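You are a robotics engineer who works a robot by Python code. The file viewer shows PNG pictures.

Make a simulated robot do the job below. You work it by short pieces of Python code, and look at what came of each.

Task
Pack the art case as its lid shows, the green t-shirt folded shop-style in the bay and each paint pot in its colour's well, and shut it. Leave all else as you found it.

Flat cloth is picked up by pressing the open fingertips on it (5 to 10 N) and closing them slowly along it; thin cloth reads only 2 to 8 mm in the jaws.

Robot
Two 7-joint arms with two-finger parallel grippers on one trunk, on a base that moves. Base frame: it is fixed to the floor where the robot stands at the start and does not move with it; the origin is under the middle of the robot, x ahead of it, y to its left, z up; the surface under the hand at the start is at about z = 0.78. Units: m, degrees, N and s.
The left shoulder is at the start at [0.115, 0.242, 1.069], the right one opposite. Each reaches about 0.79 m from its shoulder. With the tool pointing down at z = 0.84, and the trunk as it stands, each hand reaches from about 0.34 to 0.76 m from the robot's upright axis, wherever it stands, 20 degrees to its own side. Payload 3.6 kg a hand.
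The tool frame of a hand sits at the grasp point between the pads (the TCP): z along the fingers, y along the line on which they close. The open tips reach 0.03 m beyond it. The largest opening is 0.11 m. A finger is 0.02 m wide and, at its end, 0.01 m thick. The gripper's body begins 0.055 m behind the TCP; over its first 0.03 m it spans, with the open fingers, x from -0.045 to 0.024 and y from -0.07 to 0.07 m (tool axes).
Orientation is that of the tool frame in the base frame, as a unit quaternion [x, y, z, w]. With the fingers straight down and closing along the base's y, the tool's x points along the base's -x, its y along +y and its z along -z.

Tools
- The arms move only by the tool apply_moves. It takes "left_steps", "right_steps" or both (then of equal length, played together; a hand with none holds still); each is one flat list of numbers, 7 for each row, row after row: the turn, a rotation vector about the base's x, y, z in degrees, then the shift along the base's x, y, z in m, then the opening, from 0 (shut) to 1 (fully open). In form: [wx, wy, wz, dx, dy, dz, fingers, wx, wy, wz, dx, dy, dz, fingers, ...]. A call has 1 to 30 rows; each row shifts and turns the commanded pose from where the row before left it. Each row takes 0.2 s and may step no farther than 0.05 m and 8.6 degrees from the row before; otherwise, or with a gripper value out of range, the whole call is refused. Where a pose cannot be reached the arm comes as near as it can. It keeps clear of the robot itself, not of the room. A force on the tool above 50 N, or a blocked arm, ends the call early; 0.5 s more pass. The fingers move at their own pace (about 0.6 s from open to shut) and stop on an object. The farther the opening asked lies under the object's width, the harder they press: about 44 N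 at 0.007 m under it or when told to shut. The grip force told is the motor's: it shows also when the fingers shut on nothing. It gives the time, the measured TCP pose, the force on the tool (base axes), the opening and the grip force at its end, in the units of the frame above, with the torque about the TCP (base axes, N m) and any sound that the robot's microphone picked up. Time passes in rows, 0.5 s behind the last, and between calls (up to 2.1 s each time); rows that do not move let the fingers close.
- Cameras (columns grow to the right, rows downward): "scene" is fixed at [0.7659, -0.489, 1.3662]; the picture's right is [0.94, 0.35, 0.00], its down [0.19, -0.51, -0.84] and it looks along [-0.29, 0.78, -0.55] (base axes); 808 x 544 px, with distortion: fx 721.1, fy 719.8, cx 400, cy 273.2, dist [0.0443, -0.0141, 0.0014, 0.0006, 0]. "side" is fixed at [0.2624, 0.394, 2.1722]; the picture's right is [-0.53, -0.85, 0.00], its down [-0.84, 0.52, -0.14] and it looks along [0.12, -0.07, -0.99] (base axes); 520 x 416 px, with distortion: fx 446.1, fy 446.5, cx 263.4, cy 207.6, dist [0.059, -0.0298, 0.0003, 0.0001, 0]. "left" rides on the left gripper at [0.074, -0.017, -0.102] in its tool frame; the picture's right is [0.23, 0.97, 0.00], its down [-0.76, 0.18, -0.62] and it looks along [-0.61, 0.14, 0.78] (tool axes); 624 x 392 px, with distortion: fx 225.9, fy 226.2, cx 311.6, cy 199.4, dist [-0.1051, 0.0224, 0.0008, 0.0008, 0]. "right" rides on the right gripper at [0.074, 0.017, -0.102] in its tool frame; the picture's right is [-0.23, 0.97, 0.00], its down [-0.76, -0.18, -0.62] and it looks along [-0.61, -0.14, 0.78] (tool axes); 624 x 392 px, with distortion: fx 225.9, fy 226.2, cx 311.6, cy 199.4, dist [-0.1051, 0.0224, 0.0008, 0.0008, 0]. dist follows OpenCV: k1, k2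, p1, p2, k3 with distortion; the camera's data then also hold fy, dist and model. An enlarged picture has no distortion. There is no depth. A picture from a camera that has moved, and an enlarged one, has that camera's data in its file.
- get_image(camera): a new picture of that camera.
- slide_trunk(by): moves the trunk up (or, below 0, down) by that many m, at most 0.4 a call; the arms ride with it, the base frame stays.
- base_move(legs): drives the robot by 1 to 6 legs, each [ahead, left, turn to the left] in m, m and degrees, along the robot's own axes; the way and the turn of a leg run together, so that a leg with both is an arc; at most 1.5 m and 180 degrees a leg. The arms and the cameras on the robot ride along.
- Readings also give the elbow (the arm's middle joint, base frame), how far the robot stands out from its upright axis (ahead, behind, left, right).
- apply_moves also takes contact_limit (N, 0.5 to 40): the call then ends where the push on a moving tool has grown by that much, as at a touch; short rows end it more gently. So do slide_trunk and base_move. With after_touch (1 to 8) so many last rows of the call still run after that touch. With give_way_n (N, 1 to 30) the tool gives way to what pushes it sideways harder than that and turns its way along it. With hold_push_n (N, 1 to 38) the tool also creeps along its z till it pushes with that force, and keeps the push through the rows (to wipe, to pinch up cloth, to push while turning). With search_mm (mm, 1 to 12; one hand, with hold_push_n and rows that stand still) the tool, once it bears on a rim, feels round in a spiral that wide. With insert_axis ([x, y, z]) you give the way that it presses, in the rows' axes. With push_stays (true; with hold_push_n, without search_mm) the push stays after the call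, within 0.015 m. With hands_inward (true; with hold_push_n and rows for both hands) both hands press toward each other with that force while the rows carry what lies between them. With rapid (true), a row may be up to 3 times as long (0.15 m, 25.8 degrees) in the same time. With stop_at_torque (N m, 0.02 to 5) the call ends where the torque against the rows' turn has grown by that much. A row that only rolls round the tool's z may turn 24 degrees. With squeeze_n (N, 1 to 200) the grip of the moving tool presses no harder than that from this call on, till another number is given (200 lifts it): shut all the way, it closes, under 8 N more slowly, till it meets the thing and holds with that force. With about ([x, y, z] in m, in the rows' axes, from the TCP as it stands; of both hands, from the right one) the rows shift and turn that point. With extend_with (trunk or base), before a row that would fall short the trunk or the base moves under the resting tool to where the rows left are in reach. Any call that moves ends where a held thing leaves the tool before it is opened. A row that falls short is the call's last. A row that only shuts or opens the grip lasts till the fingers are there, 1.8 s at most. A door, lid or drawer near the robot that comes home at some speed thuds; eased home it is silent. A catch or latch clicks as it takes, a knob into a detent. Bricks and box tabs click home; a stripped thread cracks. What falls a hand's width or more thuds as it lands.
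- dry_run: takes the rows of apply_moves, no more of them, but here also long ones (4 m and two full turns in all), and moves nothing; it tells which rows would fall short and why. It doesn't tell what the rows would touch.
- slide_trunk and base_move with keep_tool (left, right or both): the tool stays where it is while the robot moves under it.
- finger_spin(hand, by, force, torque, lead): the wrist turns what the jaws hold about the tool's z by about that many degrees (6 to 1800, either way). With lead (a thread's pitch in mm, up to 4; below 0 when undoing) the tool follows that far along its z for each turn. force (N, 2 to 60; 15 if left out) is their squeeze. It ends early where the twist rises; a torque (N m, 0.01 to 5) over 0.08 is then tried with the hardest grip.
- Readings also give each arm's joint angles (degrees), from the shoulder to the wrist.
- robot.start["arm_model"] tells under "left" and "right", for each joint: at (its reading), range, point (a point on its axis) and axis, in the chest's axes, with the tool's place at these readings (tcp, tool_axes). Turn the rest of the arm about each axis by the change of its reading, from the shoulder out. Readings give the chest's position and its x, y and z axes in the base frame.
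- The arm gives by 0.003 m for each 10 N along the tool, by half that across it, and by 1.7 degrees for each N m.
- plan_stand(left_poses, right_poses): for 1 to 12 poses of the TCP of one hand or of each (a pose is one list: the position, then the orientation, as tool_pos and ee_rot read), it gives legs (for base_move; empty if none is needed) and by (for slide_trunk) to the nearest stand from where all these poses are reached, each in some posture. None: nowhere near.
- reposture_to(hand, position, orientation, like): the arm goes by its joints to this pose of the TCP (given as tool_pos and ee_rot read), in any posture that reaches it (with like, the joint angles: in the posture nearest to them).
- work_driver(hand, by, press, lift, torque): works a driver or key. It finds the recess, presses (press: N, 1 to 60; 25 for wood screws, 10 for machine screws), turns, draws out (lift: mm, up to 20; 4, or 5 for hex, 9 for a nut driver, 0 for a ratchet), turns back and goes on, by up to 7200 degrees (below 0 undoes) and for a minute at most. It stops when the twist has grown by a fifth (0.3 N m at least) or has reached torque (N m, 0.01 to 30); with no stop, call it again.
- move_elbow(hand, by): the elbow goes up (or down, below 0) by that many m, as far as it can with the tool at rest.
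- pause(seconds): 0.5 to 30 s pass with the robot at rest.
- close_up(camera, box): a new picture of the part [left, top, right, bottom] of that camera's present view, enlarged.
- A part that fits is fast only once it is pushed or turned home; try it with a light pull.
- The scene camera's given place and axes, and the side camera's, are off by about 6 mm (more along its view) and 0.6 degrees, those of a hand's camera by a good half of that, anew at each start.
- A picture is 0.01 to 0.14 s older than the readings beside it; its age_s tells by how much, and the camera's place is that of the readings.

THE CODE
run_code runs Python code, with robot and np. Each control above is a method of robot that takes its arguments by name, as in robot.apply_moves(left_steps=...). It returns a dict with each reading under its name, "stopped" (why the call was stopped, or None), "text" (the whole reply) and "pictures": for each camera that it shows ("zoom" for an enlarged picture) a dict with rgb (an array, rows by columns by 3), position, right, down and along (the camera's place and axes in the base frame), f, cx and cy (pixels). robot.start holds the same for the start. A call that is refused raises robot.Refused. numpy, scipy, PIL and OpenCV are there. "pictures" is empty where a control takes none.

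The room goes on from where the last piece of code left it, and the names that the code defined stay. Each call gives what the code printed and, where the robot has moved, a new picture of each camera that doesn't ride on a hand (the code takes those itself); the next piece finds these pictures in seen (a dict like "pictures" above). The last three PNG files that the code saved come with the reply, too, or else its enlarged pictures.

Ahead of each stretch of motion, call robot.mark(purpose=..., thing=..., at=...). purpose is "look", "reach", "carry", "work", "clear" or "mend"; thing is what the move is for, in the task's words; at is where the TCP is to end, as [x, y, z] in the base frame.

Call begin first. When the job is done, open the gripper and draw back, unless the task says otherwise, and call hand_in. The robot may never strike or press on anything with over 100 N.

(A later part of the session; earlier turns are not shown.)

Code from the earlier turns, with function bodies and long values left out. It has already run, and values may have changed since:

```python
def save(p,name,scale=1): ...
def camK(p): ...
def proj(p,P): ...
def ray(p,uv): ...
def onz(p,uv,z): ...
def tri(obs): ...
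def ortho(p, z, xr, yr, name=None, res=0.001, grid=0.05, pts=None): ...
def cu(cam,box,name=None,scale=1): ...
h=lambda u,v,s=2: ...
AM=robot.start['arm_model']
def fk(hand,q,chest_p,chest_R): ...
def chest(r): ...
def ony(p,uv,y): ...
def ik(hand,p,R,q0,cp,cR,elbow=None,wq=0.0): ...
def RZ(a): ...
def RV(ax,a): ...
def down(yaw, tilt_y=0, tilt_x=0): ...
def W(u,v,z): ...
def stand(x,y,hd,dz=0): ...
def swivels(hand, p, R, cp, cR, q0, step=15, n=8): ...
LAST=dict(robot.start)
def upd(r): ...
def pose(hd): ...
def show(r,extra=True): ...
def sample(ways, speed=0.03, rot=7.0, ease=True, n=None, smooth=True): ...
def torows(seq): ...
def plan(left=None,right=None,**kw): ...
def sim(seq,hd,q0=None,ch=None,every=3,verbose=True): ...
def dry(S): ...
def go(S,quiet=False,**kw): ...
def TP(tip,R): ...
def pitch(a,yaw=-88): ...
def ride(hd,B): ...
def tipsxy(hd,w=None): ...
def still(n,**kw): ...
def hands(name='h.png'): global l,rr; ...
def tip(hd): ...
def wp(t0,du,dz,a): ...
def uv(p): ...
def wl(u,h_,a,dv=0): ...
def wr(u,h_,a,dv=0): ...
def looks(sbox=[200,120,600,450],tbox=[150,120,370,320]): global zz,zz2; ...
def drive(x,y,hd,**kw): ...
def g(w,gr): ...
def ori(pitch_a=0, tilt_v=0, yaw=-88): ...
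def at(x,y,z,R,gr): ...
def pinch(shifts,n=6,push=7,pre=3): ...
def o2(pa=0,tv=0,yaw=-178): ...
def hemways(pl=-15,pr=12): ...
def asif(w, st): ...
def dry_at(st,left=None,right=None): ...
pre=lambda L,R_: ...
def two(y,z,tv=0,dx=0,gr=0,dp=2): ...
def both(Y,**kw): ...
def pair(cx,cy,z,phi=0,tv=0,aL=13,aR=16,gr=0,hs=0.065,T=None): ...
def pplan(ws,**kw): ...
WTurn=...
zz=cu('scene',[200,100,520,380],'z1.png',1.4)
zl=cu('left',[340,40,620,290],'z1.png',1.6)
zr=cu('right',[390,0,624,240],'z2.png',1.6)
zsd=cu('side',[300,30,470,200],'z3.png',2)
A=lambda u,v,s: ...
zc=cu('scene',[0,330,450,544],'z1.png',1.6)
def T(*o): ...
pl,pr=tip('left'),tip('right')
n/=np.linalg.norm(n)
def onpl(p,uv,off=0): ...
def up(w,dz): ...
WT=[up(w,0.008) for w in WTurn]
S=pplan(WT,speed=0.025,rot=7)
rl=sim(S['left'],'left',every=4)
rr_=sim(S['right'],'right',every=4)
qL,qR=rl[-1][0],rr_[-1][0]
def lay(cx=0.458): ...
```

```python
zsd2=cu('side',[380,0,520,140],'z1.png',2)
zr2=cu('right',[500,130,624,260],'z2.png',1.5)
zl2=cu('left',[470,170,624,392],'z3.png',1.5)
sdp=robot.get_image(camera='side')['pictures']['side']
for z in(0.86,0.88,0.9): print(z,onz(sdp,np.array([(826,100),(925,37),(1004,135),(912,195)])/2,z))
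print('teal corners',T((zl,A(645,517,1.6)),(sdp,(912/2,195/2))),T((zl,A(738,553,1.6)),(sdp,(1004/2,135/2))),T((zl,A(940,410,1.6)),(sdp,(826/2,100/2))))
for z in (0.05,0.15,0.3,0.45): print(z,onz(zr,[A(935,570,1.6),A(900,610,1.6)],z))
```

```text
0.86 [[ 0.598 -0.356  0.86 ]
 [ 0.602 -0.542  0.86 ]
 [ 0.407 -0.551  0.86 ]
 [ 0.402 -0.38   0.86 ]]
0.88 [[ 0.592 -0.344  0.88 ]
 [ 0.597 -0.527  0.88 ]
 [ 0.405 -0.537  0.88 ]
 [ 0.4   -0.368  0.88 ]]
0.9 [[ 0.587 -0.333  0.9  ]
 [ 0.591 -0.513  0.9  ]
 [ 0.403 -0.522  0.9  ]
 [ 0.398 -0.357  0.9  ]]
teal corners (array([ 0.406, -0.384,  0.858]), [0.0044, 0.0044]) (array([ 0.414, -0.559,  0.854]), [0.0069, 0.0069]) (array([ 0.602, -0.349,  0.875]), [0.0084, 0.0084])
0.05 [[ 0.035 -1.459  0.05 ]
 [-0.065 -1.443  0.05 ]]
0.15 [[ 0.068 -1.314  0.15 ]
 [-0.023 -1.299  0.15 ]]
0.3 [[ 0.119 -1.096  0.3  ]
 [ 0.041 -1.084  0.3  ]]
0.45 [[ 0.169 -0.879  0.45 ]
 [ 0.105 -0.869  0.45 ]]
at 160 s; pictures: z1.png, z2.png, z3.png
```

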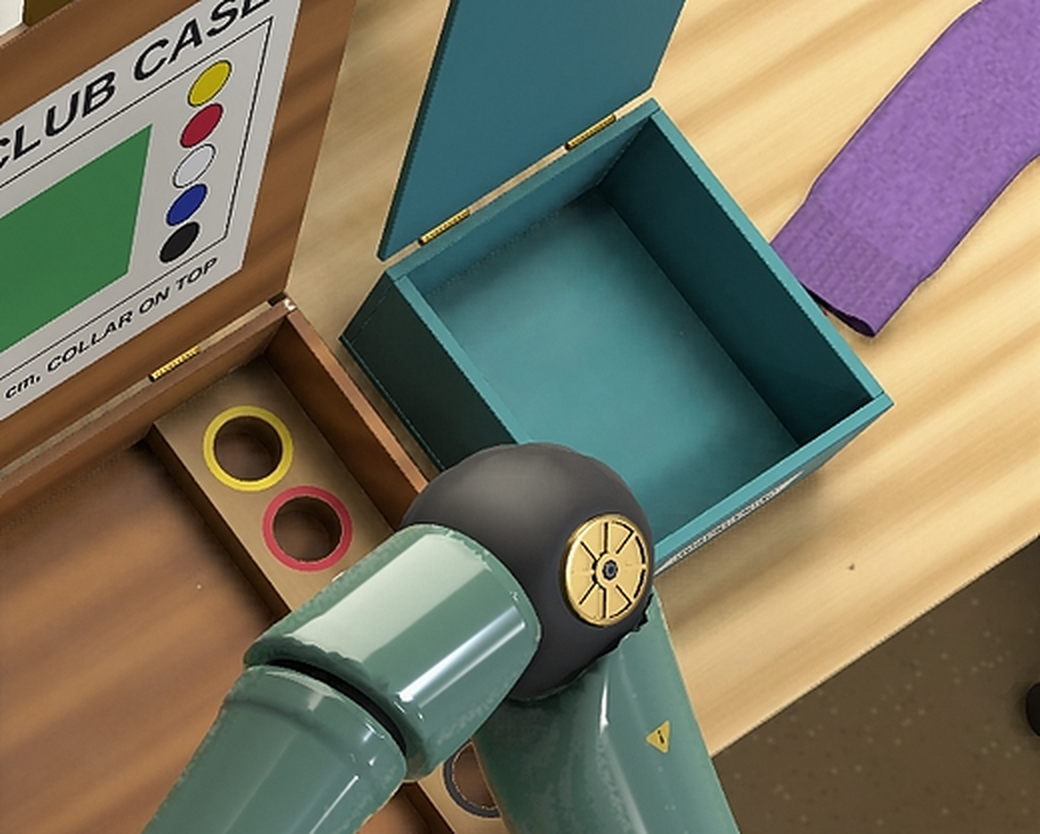

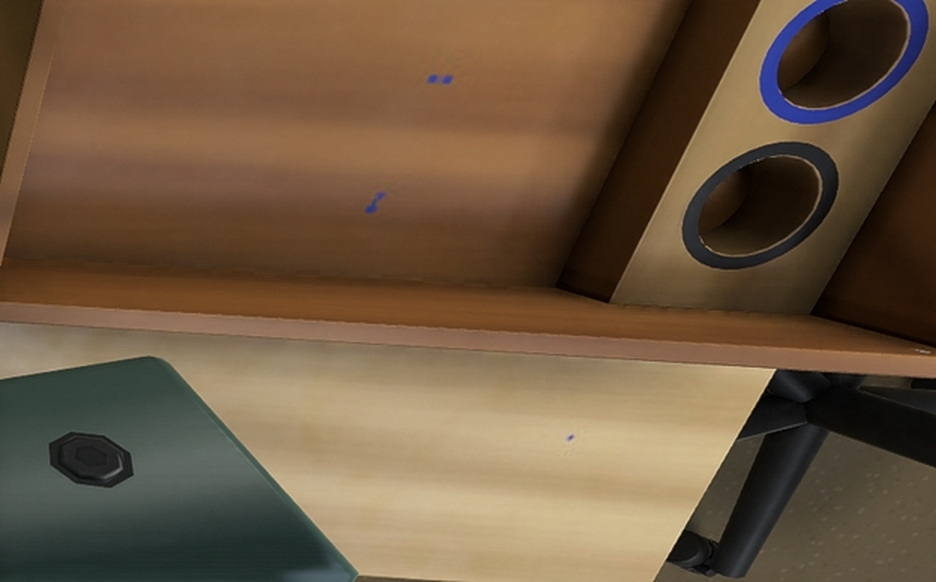

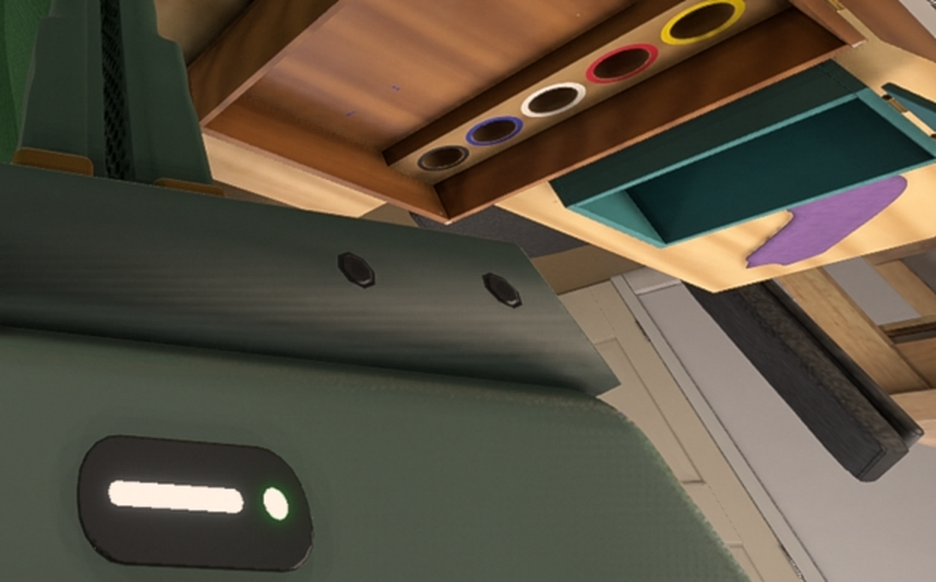

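```python
def sh(w,d): return tuple((a[0]+np.array(d),a[1],a[2]) for a in w)
WT=[sh(WTurn[0],[0,0,0.01]),sh(WTurn[1],[0,0,0.01]),sh(WTurn[2],[0,-0.002,0.01]),sh(WTurn[3],[0.003,0.012,0.008]),sh(WTurn[4],[0.008,0.035,0.004]),pair(0.452,0.22,1.012,182,22,aL=18,aR=9)]
S=pplan(WT,speed=0.025,rot=7)
print(len(S['left']))
rl=sim(S['left'],'left',every=4); rr_=sim(S['right'],'right',every=4)
print('max el y',max(x[2][3][1] for x in rl))
print(dry(S))
qL,qR=rl[-1][0],rr_[-1][0]
for st in [(-0.03,-0.17,5),(-0.03,-0.15,2)]:
    print('STAND',st)
    ch=stand(*st)
    bx,by,bh=LAST['robot x, y, heading']; Tm=RZ(st[2]-bh)
    car=[(Tm@(a[0]-[bx,by,0])+[st[0],st[1],0],Tm@a[1],0) for a in WT[-1]]
    print(' carried',np.round(car[0][0],3),np.round(car[1][0],3))
    L=lay()[1:]
    S2=sample({'left':[car[0]]+[w[0] for w in L],'right':[car[1]]+[w[1] for w in L]})
    a=sim(S2['left'],'left',q0=qL,ch=ch,every=3); b=sim(S2['right'],'right',q0=qR,ch=ch,every=3)
```

```text
28
   l 0 [0.501 0.196 1.04 ] [ 125.   15.  -91.   74.  162. -127.  -60.] err 0.000 el [0.34  0.418 1.173] wr [0.53  0.207 1.228]
   l 4 [0.49  0.214 1.054] [ 130.   20.  -95.   80.  162. -118.  -42.] err 0.000 el [0.32  0.447 1.193] wr [0.513 0.237 1.241]
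   l 8 [0.463 0.233 1.054] [ 135.   29. -100.   93.  159. -106.  -21.] err 0.000 el [0.29  0.489 1.207] wr [0.475 0.269 1.24 ]
   l 12 [0.43  0.232 1.054] [ 144.   33. -106.  106.  154.  -93.    5.] err 0.000 el [0.258 0.507 1.233] wr [0.423 0.269 1.241]
   l 16 [0.4   0.226 1.054] [ 155.   31. -113.  116.  148.  -84.   35.] err 0.000 el [0.229 0.493 1.275] wr [0.371 0.244 1.241]
   l 20 [0.381 0.218 1.05 ] [ 167.   21. -121.  121.  147.  -79.   63.] err 0.000 el [0.2   0.439 1.325] wr [0.332 0.199 1.233]
   l 24 [0.378 0.208 1.042] [ 169.   10. -121.  119.  147.  -85.   96.] err 0.000 el [0.204 0.378 1.341] wr [0.321 0.146 1.212]
   l 26 [0.378 0.204 1.038] [ 169.    6. -121.  118.  148.  -87.  104.] err 0.000 el [0.207 0.36  1.342] wr [0.322 0.133 1.205]
   r 0 [0.366 0.149 1.038] [ 134.   12.  -85.  116. -113.  107.   59.] err 0.000 el [ 0.391 -0.149  1.219] wr [0.309 0.129 1.219]
   r 4 [0.387 0.114 1.053] [ 132.   23.  -84.  118. -107.  101.   29.] err 0.000 el [ 0.391 -0.21   1.206] wr [0.347 0.075 1.235]
   r 8 [0.416 0.095 1.054] [ 130.   28.  -85.  112. -100.   99.   -8.] err 0.000 el [ 0.391 -0.238  1.19 ] wr [0.4   0.048 1.237]
   r 12 [0.45  0.093 1.054] [128.  28. -87. 102. -95. 101. -46.] err 0.000 el [ 0.396 -0.236  1.181] wr [0.455 0.042 1.237]
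   r 16 [0.482 0.107 1.053] [126.  24. -88.  90. -92. 103. -81.] err 0.000 el [ 0.404 -0.214  1.175] wr [0.503 0.051 1.233]
   r 20 [0.507 0.147 1.049] [ 124.   16.  -89.   77.  -91.  102. -113.] err 0.000 el [ 0.413 -0.171  1.168] wr [0.536 0.085 1.226]
   r 24 [0.52  0.199 1.042] [ 122.    7.  -89.   65.  -90.  102. -143.] err 0.000 el [ 0.415 -0.117  1.16 ] wr [0.552 0.131 1.217]
   r 26 [0.522 0.214 1.04 ] [ 122.    4.  -89.   61.  -90.  102. -151.] err 0.000 el [ 0.413 -0.101  1.158] wr [0.554 0.145 1.214]
max el y 0.507626028698832
every row is in reach
STAND (-0.03, -0.17, 5)
 carried [ 0.382 -0.06   1.038] [ 0.526 -0.055  1.04 ]
   l 0 [ 0.382 -0.066  1.03 ] [ 168.    5. -121.  118.  147.  -86.  105.] err 0.000 el [0.222 0.095 1.339] wr [ 0.324 -0.135  1.197]
   l 3 [ 0.383 -0.11   0.964] [ 161.   -7. -122.  114.  142.  -79.  111.] err 0.000 el [0.257 0.036 1.312] wr [ 0.326 -0.18   1.132]
   l 6 [ 0.384 -0.157  0.89 ] [ 152.  -20. -125.  107.  136.  -73.  116.] err 0.000 el [ 0.284 -0.029  1.264] wr [ 0.328 -0.226  1.057]
   l 9 [ 0.387 -0.223  0.849] [ 125.  -22. -114.   91.  129. -102.  133.] err 0.000 el [ 0.342 -0.037  1.153] wr [ 0.33  -0.293  1.017]
   l 10 [ 0.387 -0.233  0.846] [ 120.  -22. -110.   89.  127. -110.  137.] err 0.000 el [ 0.348 -0.037  1.128] wr [ 0.331 -0.303  1.014]
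   r 0 [ 0.526 -0.061  1.031] [ 121.    5.  -89.   63.  -90.  101. -150.] err 0.000 el [ 0.407 -0.373  1.154] wr [ 0.556 -0.13   1.205]
   r 3 [ 0.527 -0.105  0.965] [ 114.   15.  -90.   75.  -92.   94. -147.] err 0.000 el [ 0.415 -0.425  1.116] wr [ 0.559 -0.175  1.14 ]
   r 6 [ 0.528 -0.152  0.891] [ 107.   23.  -93.   83.  -95.   87. -147.] err 0.000 el [ 0.412 -0.47   1.075] wr [ 0.561 -0.221  1.065]
   r 9 [ 0.531 -0.218  0.85 ] [ 103.   33.  -95.   88.  -96.   84. -152.] err 0.000 el [ 0.395 -0.521  1.055] wr [ 0.563 -0.287  1.024]
   r 10 [ 0.531 -0.229  0.847] [ 103.   34.  -95.   89.  -96.   84. -153.] err 0.000 el [ 0.392 -0.529  1.054] wr [ 0.563 -0.298  1.021]
STAND (-0.03, -0.15, 2)
 carried [ 0.388 -0.061  1.038] [ 0.532 -0.064  1.04 ]
   l 0 [ 0.386 -0.067  1.03 ] [ 168.    5. -121.  118.  148.  -86.  105.] err 0.000 el [0.234 0.101 1.34 ] wr [ 0.325 -0.134  1.197]
   l 3 [ 0.383 -0.11   0.964] [ 161.   -7. -122.  114.  144.  -79.  112.] err 0.000 el [0.264 0.037 1.313] wr [ 0.326 -0.18   1.132]
   l 6 [ 0.384 -0.157  0.89 ] [ 152.  -20. -126.  106.  138.  -73.  117.] err 0.000 el [ 0.289 -0.028  1.264] wr [ 0.328 -0.226  1.057]
   l 9 [ 0.387 -0.223  0.849] [ 125.  -22. -114.   90.  130. -103.  135.] err 0.000 el [ 0.349 -0.037  1.151] wr [ 0.33  -0.293  1.017]
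   l 10 [ 0.387 -0.233  0.846] [ 119.  -22. -111.   87.  129. -111.  138.] err 0.000 el [ 0.355 -0.037  1.126] wr [ 0.331 -0.303  1.014]
   r 0 [ 0.53  -0.068  1.031] [ 121.    4.  -89.   62.  -90.  101. -151.] err 0.000 el [ 0.395 -0.373  1.154] wr [ 0.557 -0.138  1.205]
   r 3 [ 0.527 -0.105  0.965] [ 114.   13.  -91.   73.  -92.   95. -151.] err 0.000 el [ 0.402 -0.417  1.116] wr [ 0.559 -0.175  1.139]
   r 6 [ 0.528 -0.152  0.891] [ 107.   21.  -93.   81.  -94.   88. -151.] err 0.000 el [ 0.399 -0.461  1.075] wr [ 0.561 -0.221  1.065]
   r 9 [ 0.531 -0.218  0.85 ] [ 103.   30.  -95.   85.  -95.   85. -156.] err 0.000 el [ 0.382 -0.511  1.056] wr [ 0.563 -0.287  1.024]
   r 10 [ 0.531 -0.229  0.847] [ 103.   32.  -95.   86.  -95.   85. -157.] err 0.000 el [ 0.379 -0.518  1.055] wr [ 0.563 -0.298  1.021]
at 160 s; pictures: scene, side
```

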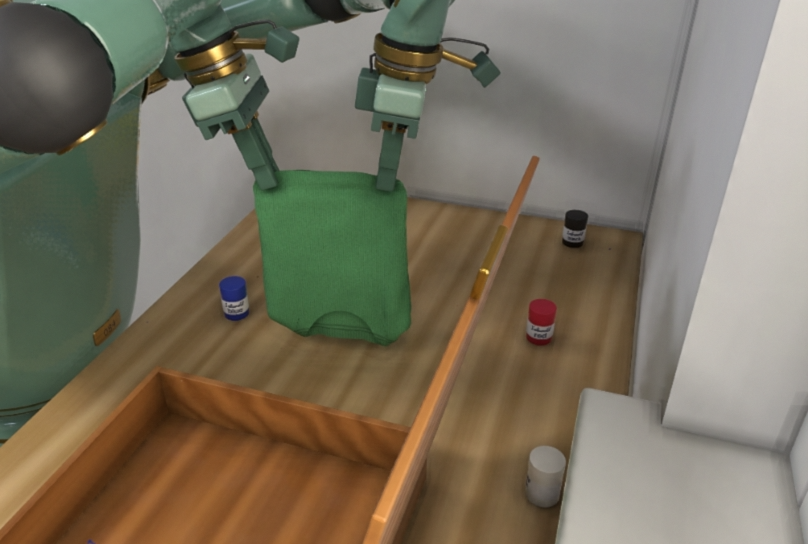

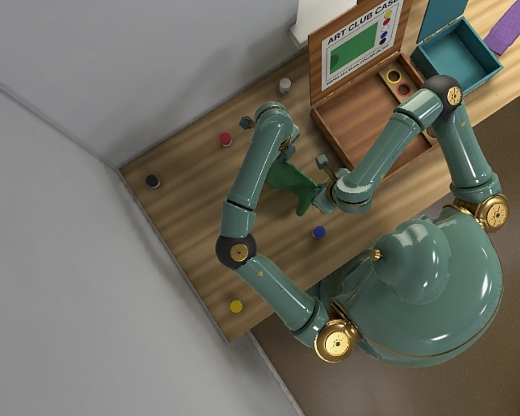

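```python
robot.mark(purpose='carry',thing='green t-shirt',at=[float(x) for x in WT[-1][0][0]])
r=go(S)
hands(); zz=cu('scene',[200,100,520,380],'z1.png',1.4)
```

```text
t 166.2 stopped: None
  left [0.3778, 0.2055, 1.0382] F [0.7, -0.3, -0.8] w 0.0036 g 44.1 el [0.2534, 0.3987, 1.3051] q [156.0, 12.5, -109.3, 118.5, 146.3, -104.4, 118.5]
  right [0.5217, 0.213, 1.0405] F [-1.3, 0.1, -0.4] w 0.0041 g 44.3 el [0.411, -0.1006, 1.1595] q [122.2, 3.7, -89.3, 61.2, -89.9, 101.5, -150.8]
  base [-0.0299, 0.0796, 7.0] out [0.638, 0.328, 0.351, 0.303] chest [0.066, 0.0889, 1.0744]
  | left joints allow a turn about the tool's z of: [330.0, -70.0]
  | right joints allow a turn about the tool's z of: [320.0, -20.0]
at 167 s; pictures: scene, side, h.png, z1.png
```

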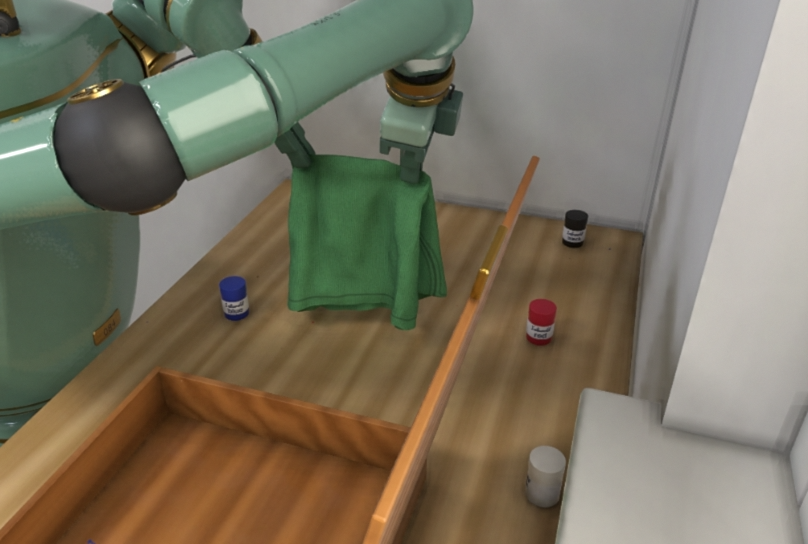

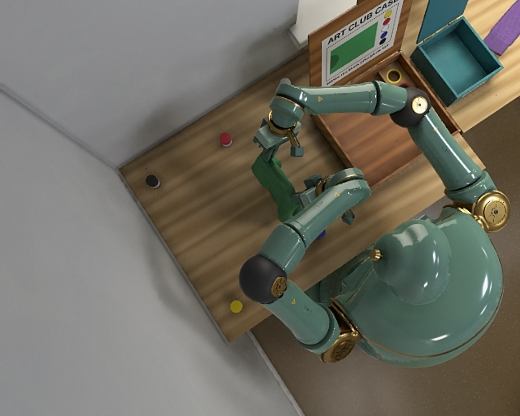

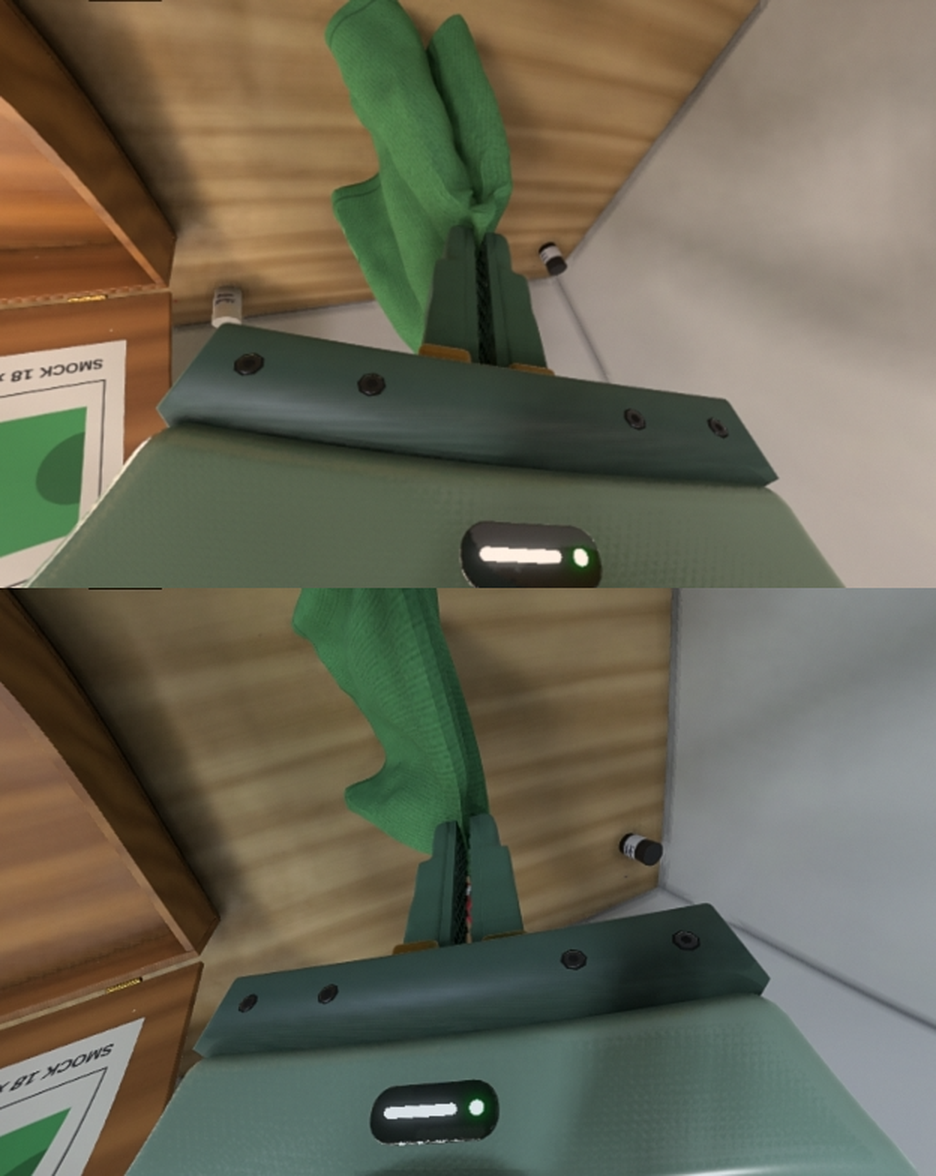

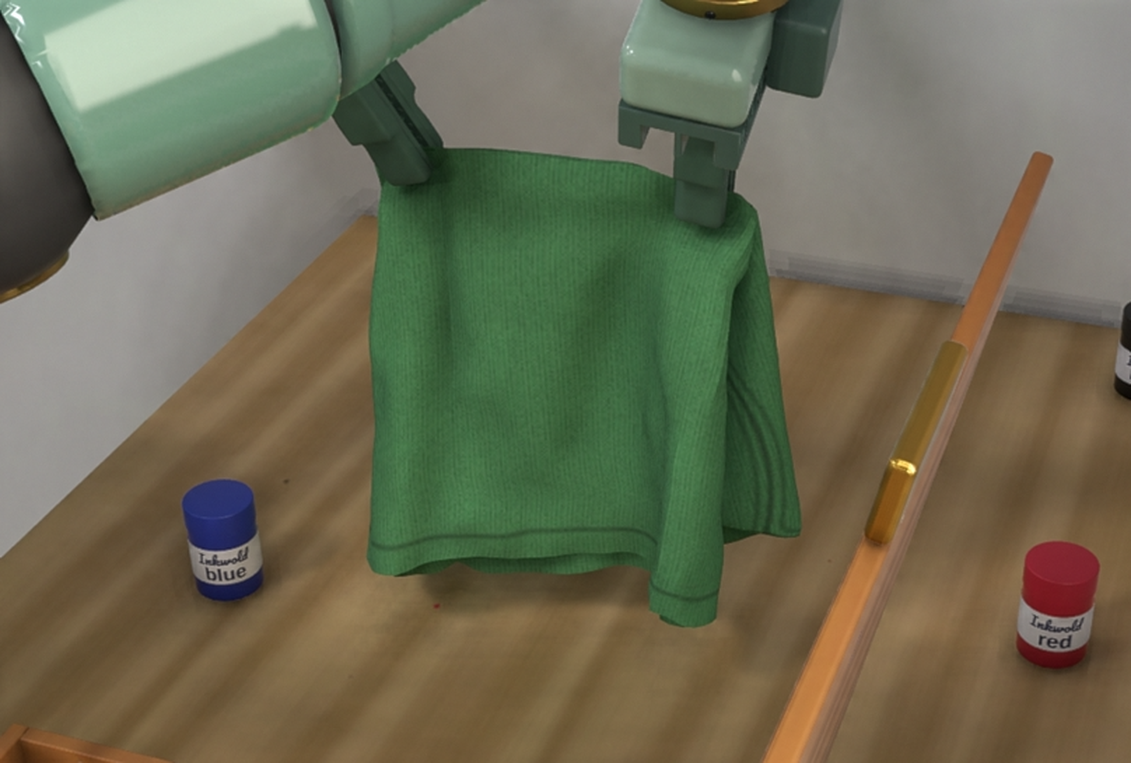

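```python
zz2=cu('side',[240,140,330,230],'z1.png',2)
zr=cu('right',[170,0,370,200],'z2.png',1.5)
zl=cu('left',[190,0,390,240],'z3.png',1.5)
```

```text
at 167 s; pictures: z1.png, z2.png, z3.png
```

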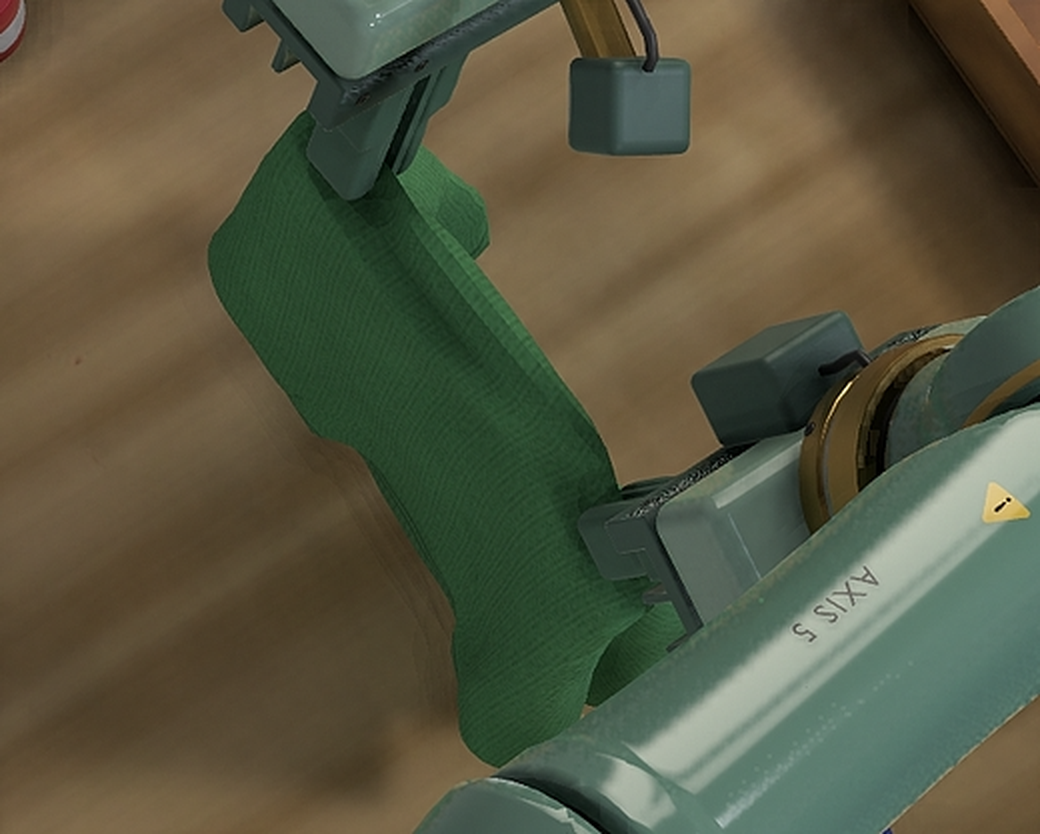

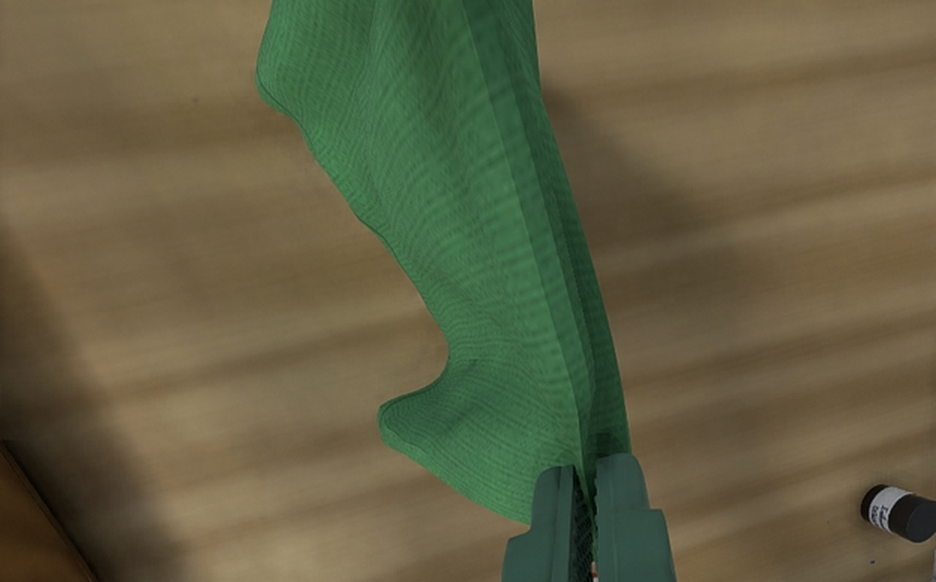

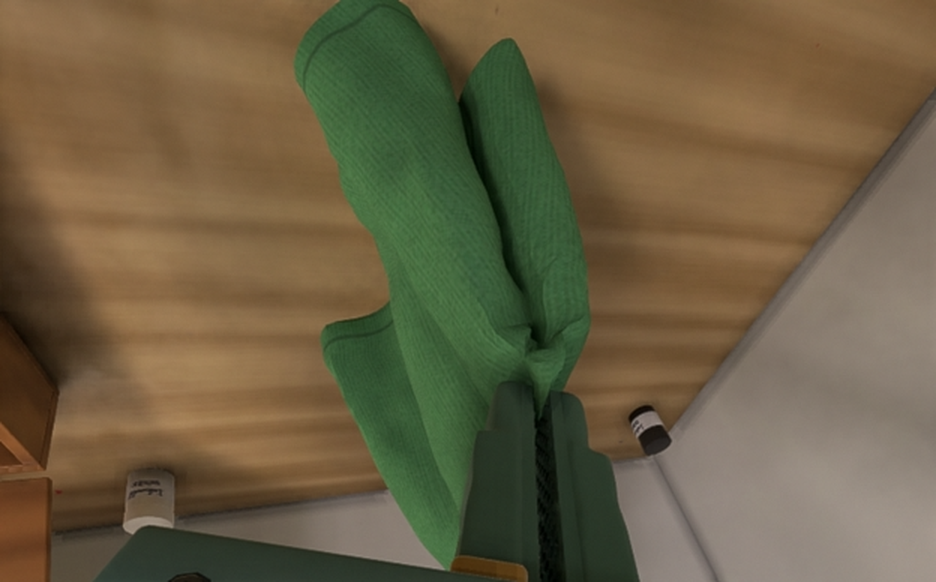

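```python
robot.mark(purpose='carry',thing='green t-shirt',at=[0.382,-0.06,1.038])
r=drive(-0.03,-0.17,5)
print(tip('left'),tip('right'))
hands(); zz=cu('scene',[100,200,500,544],'z1.png',1.4)
```

```text
t 169.7 stopped: None
  left [0.3815, -0.06, 1.0373] F [0.3, 1.0, -1.1] w 0.0036 g 43.7 el [0.2678, 0.1388, 1.3072] q [156.0, 12.5, -109.3, 118.5, 146.3, -104.3, 118.5]
  right [0.5258, -0.0581, 1.0404] F [-0.4, 0.2, 0.2] w 0.0041 g 43.6 el [0.4052, -0.3686, 1.1585] q [122.2, 3.6, -89.3, 61.2, -89.9, 101.5, -150.7]
  base [-0.0291, -0.1718, 4.9] out [0.638, 0.326, 0.351, 0.303] chest [0.0687, -0.1628, 1.0747]
[ 0.391 -0.049  1.011] [ 0.521 -0.047  1.013]
at 170 s; pictures: scene, side, h.png, z1.png
```

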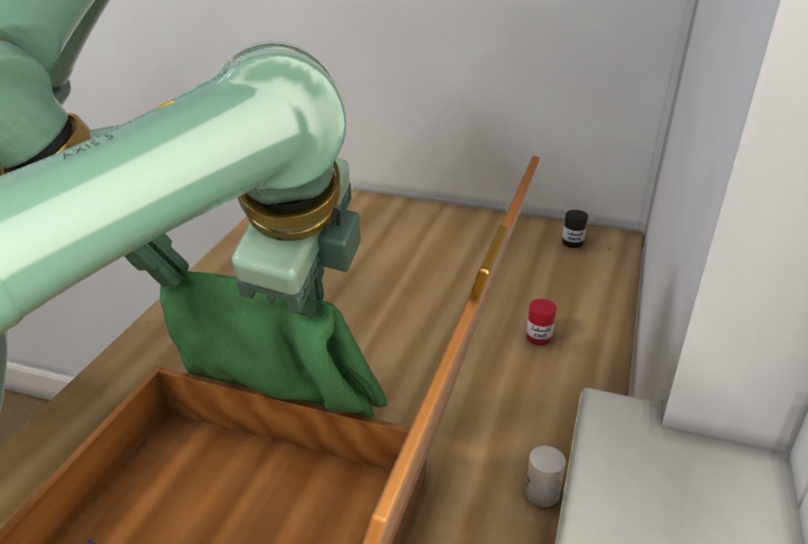

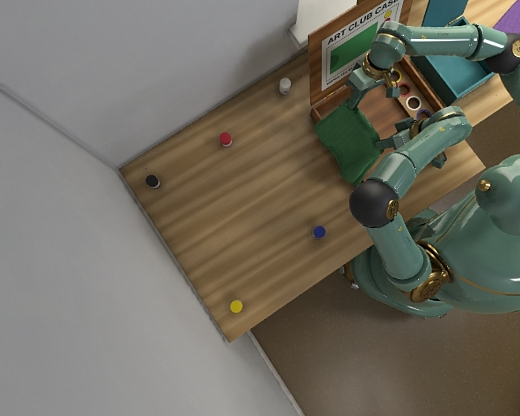

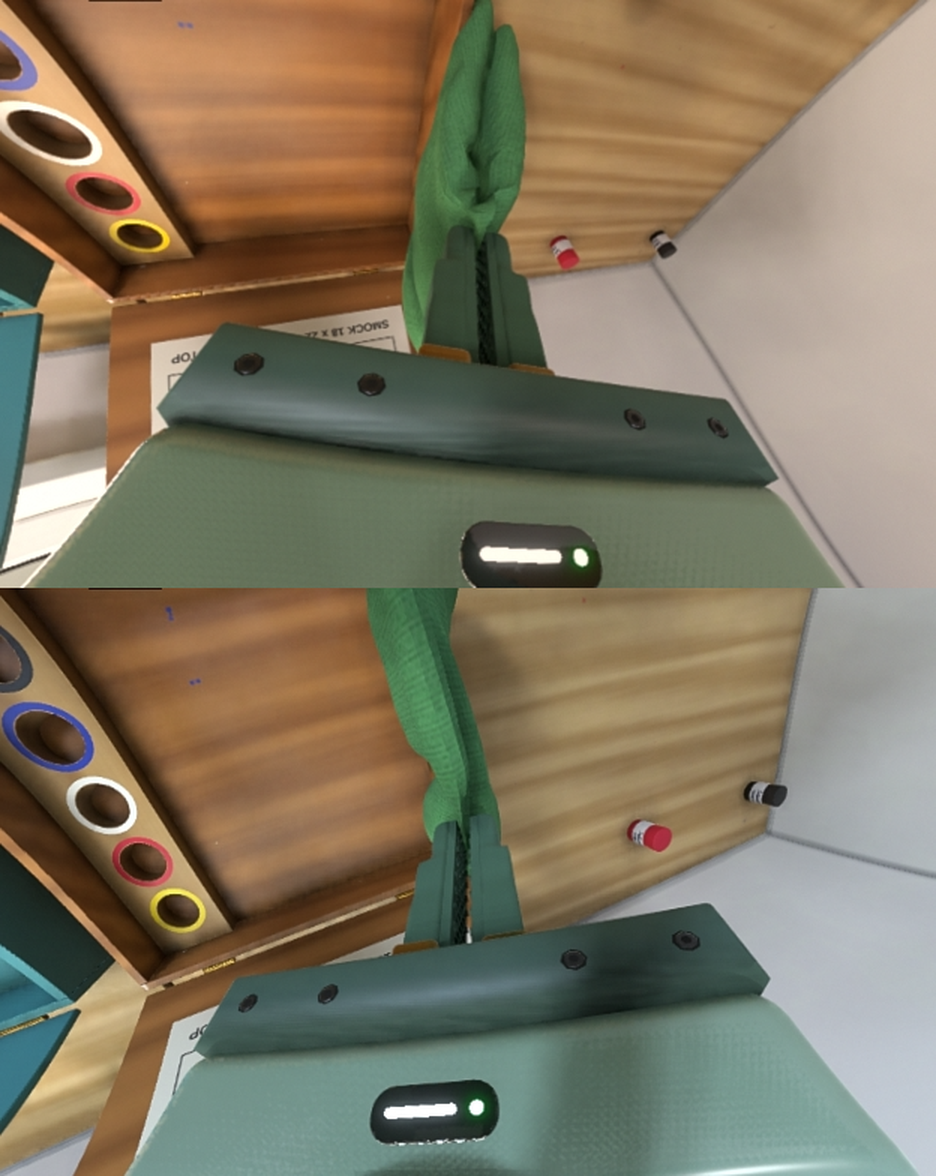

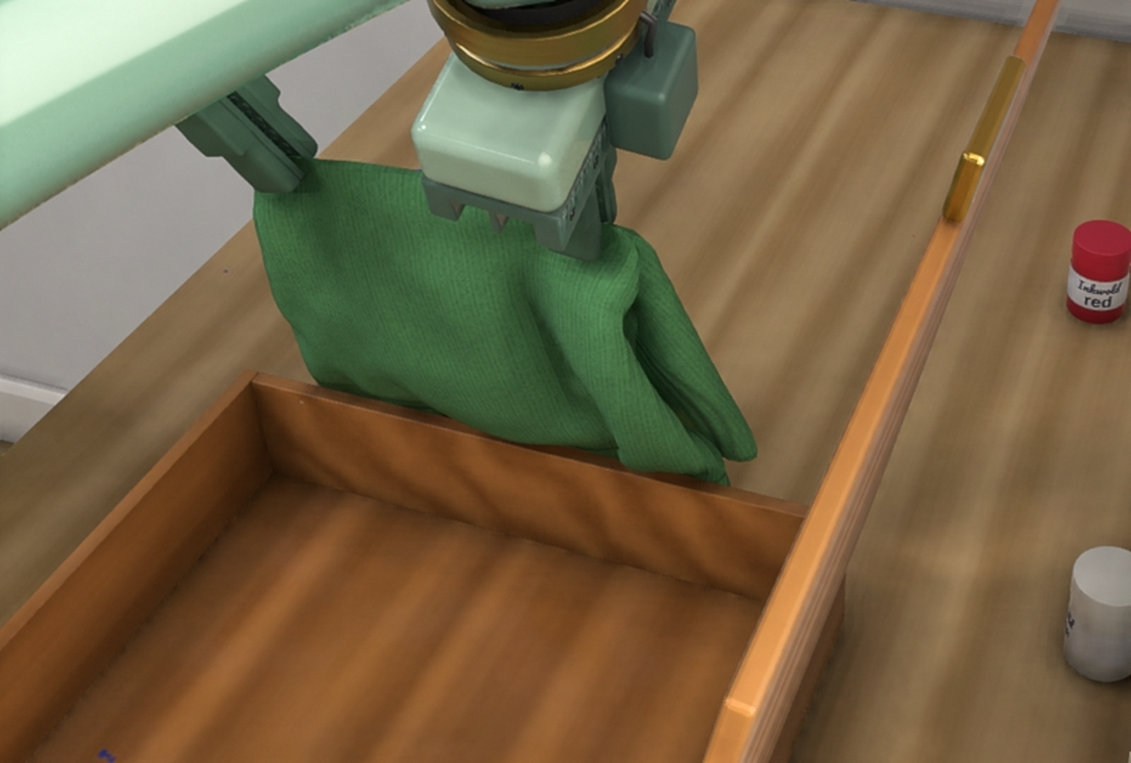

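```python
def lp(y,z,tv=22,gr=0,cx=0.455,aL=15,aR=12,phi=180): return pair(cx-0.035*(y+0.136),y,z,phi,tv,aL=aL,aR=aR,gr=gr)
L=[lp(-0.09,0.975,aL=17,aR=10),lp(-0.12,0.93),lp(-0.14,0.885),lp(-0.165,0.85)]
S=pplan(L,speed=0.018)
print(len(S['left']),dry(S))
a=sim(S['left'],'left',every=5); b=sim(S['right'],'right',every=5)
robot.mark(purpose='carry',thing='green t-shirt',at=[float(x) for x in L[-1][0][0]])
r=go(S)
print(tip('left'),tip('right'))
hands(); zz=cu('scene',[50,260,450,544],'z1.png',1.4); zz2=cu('side',[300,70,440,210],'z2.png',2)
```

```text
15 every row is in reach
   l 0 [ 0.381 -0.065  1.034] [ 156.   11. -109.  118.  146. -104.  119.] err 0.000 el [0.27  0.132 1.302] wr [ 0.323 -0.134  1.201]
   l 5 [ 0.381 -0.12   0.979] [ 149.   -1. -110.  112.  143.  -99.  123.] err 0.000 el [0.302 0.068 1.276] wr [ 0.331 -0.191  1.149]
   l 10 [ 0.383 -0.158  0.904] [ 139.  -11. -115.  106.  135.  -94.  127.] err 0.000 el [0.33  0.017 1.228] wr [ 0.336 -0.228  1.075]
   l 13 [ 0.384 -0.178  0.877] [ 136.  -16. -116.  101.  133.  -93.  128.] err 0.000 el [ 0.335 -0.007  1.206] wr [ 0.337 -0.249  1.047]
   r 0 [ 0.525 -0.063  1.037] [ 122.    5.  -89.   63.  -90.  101. -150.] err 0.000 el [ 0.407 -0.374  1.158] wr [ 0.556 -0.132  1.211]
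   r 5 [ 0.525 -0.115  0.98 ] [ 116.   15.  -90.   75.  -90.   97. -150.] err 0.000 el [ 0.415 -0.431  1.124] wr [ 0.564 -0.184  1.152]
   r 10 [ 0.527 -0.153  0.905] [ 108.   22.  -93.   81.  -92.   90. -151.] err 0.000 el [ 0.415 -0.466  1.082] wr [ 0.569 -0.221  1.077]
   r 13 [ 0.528 -0.173  0.877] [ 105.   25.  -94.   83.  -93.   88. -152.] err 0.000 el [ 0.411 -0.483  1.068] wr [ 0.57  -0.242  1.05 ]
t 172.9 stopped: None
  left [0.3844, -0.1785, 0.8777] F [0.4, 0.5, -0.7] w 0.0036 g 44.1 el [0.3305, -0.008, 1.2089] q [136.3, -15.6, -116.8, 101.3, 133.4, -92.1, 126.7]
  right [0.5285, -0.1738, 0.876] F [-0.7, -0.6, 0.4] w 0.0041 g 44.4 el [0.4137, -0.4832, 1.0682] q [105.6, 25.1, -93.8, 82.7, -93.4, 88.1, -151.5]
  base [-0.0292, -0.1716, 4.9] out [0.64, 0.326, 0.308, 0.414] chest [0.067, -0.1641, 1.0749]
  | left joints allow a turn about the tool's z of: [340.0, -60.0]
  | right joints allow a turn about the tool's z of: [320.0, -20.0]
[ 0.392 -0.167  0.851] [ 0.522 -0.163  0.849]
at 173 s; pictures: scene, side, h.png, z1.png, z2.png
```

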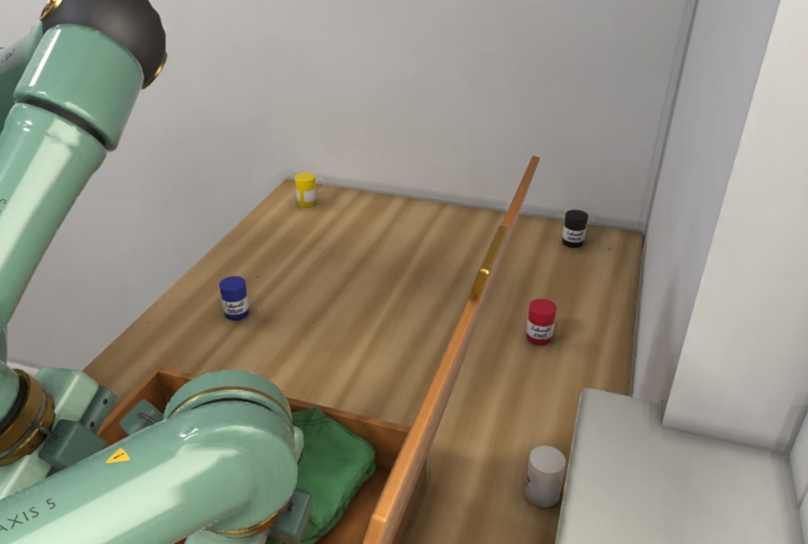

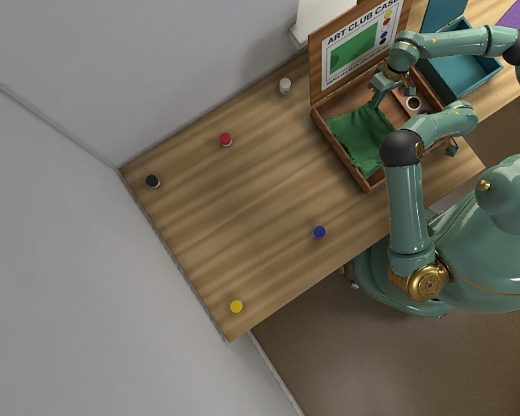

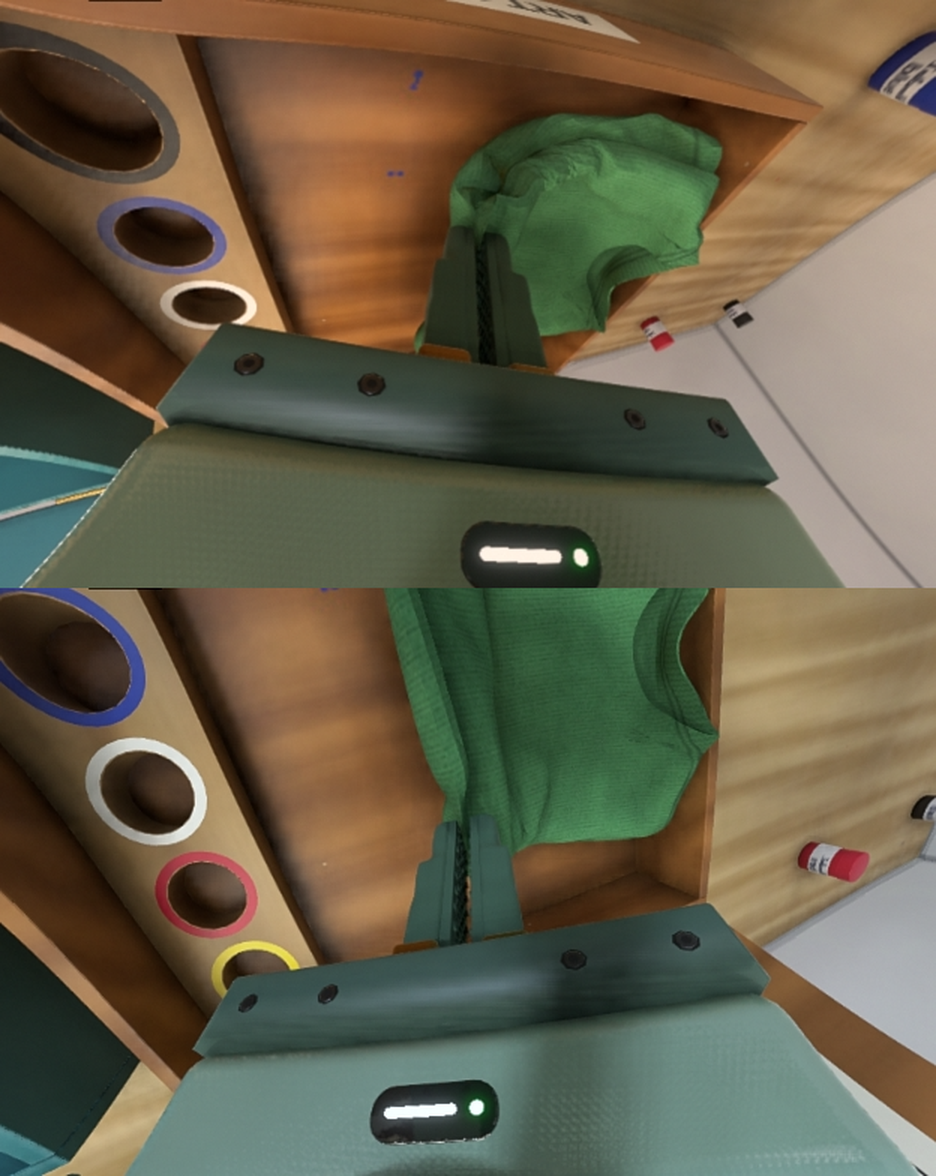

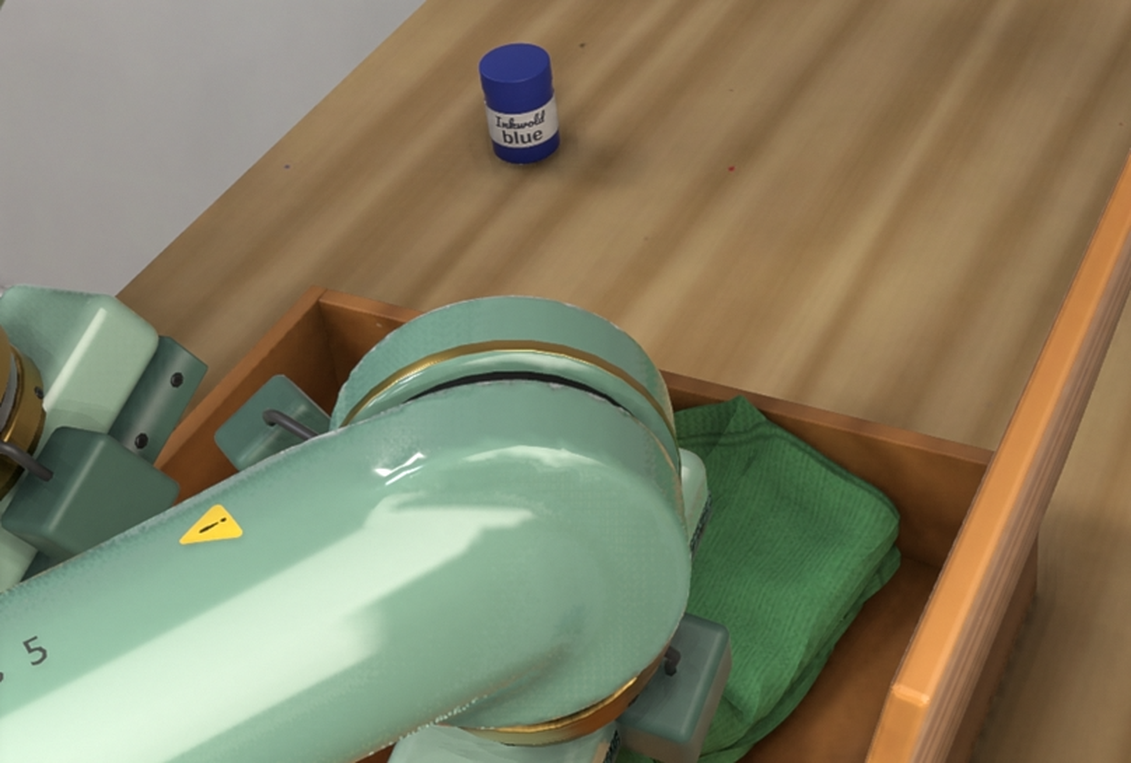

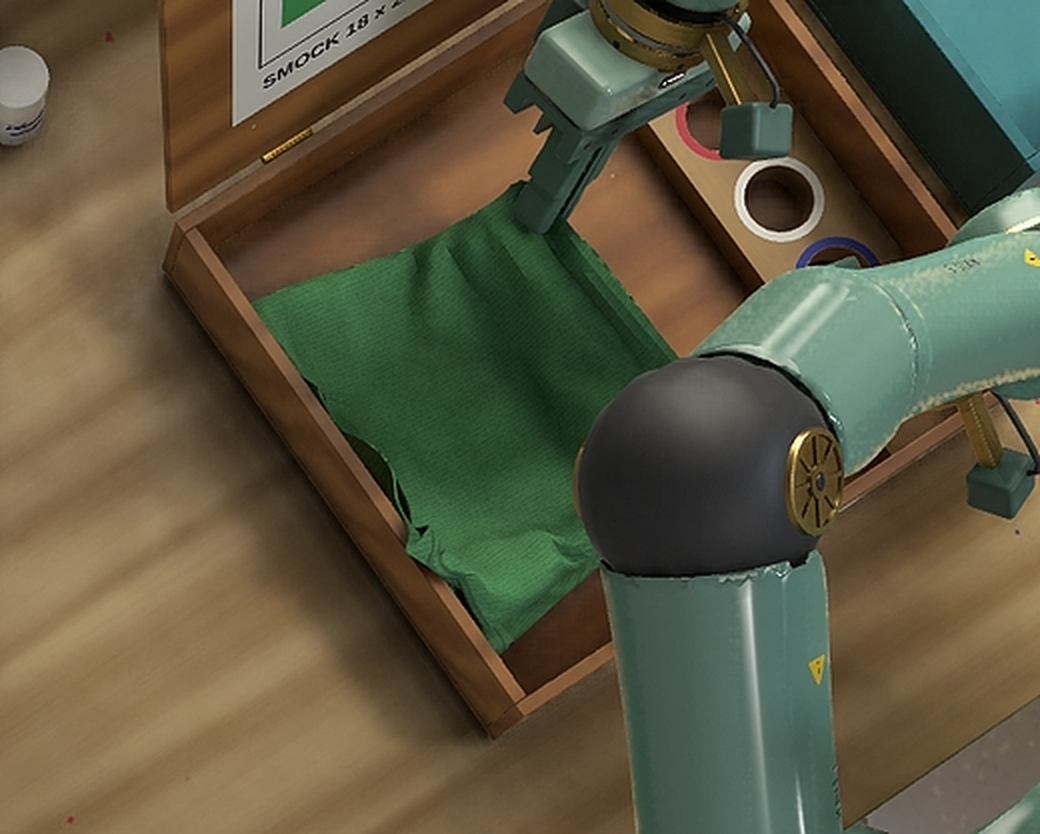

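```python
L=[lp(-0.20,0.84),lp(-0.228,0.828)]
S=pplan(L,speed=0.014)
print(len(S['left']),dry(S))
a=sim(S['left'],'left',every=5); b=sim(S['right'],'right',every=5)
robot.mark(purpose='carry',thing='green t-shirt',at=[float(x) for x in L[-1][0][0]])
r=go(S)
print(tip('left'),tip('right'))
hands(); zz=cu('scene',[50,260,450,544],'z1.png',1.4); zz2=cu('side',[300,70,440,210],'z2.png',2)
```

```text
8 every row is in reach
   l 0 [ 0.384 -0.183  0.877] [ 136.  -16. -117.  100.  134.  -92.  127.] err 0.000 el [ 0.332 -0.012  1.207] wr [ 0.338 -0.253  1.047]
   l 5 [ 0.386 -0.237  0.857] [ 122.  -22. -110.   87.  132. -109.  134.] err 0.000 el [ 0.347 -0.04   1.138] wr [ 0.339 -0.308  1.027]
   l 6 [ 0.386 -0.241  0.855] [ 119.  -22. -108.   86.  131. -113.  136.] err 0.000 el [ 0.35  -0.04   1.125] wr [ 0.339 -0.312  1.025]
   r 0 [ 0.529 -0.178  0.875] [ 105.   25.  -94.   82.  -93.   88. -152.] err 0.000 el [ 0.409 -0.486  1.067] wr [ 0.57  -0.246  1.048]
   r 5 [ 0.53  -0.232  0.857] [ 104.   33.  -95.   86.  -93.   88. -157.] err 0.000 el [ 0.394 -0.527  1.06 ] wr [ 0.572 -0.301  1.03 ]
   r 6 [ 0.53  -0.236  0.855] [ 104.   34.  -95.   86.  -93.   88. -157.] err 0.000 el [ 0.393 -0.53   1.059] wr [ 0.572 -0.305  1.028]
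t 174.7 stopped: None
  left [0.3852, -0.2412, 0.8547] F [1.0, 0.0, 0.4] w 0.0036 g 44.2 el [0.3435, -0.0433, 1.1357] q [121.5, -22.9, -109.9, 86.4, 131.9, -109.5, 134.5]
  right [0.5293, -0.2368, 0.8559] F [-0.3, 0.6, -0.1] w 0.0041 g 43.7 el [0.3927, -0.5292, 1.0597] q [104.0, 34.4, -95.1, 87.3, -93.5, 87.6, -156.4]
  base [-0.0292, -0.1716, 4.9] out [0.633, 0.326, 0.312, 0.463] chest [0.0672, -0.1643, 1.0749]
  | left joints allow a turn about the tool's z of: [340.0, -40.0]
  | right joints allow a turn about the tool's z of: [330.0, -10.0]
[ 0.393 -0.23   0.828] [ 0.523 -0.226  0.829]
at 175 s; pictures: scene, side, h.png, z1.png, z2.png
```

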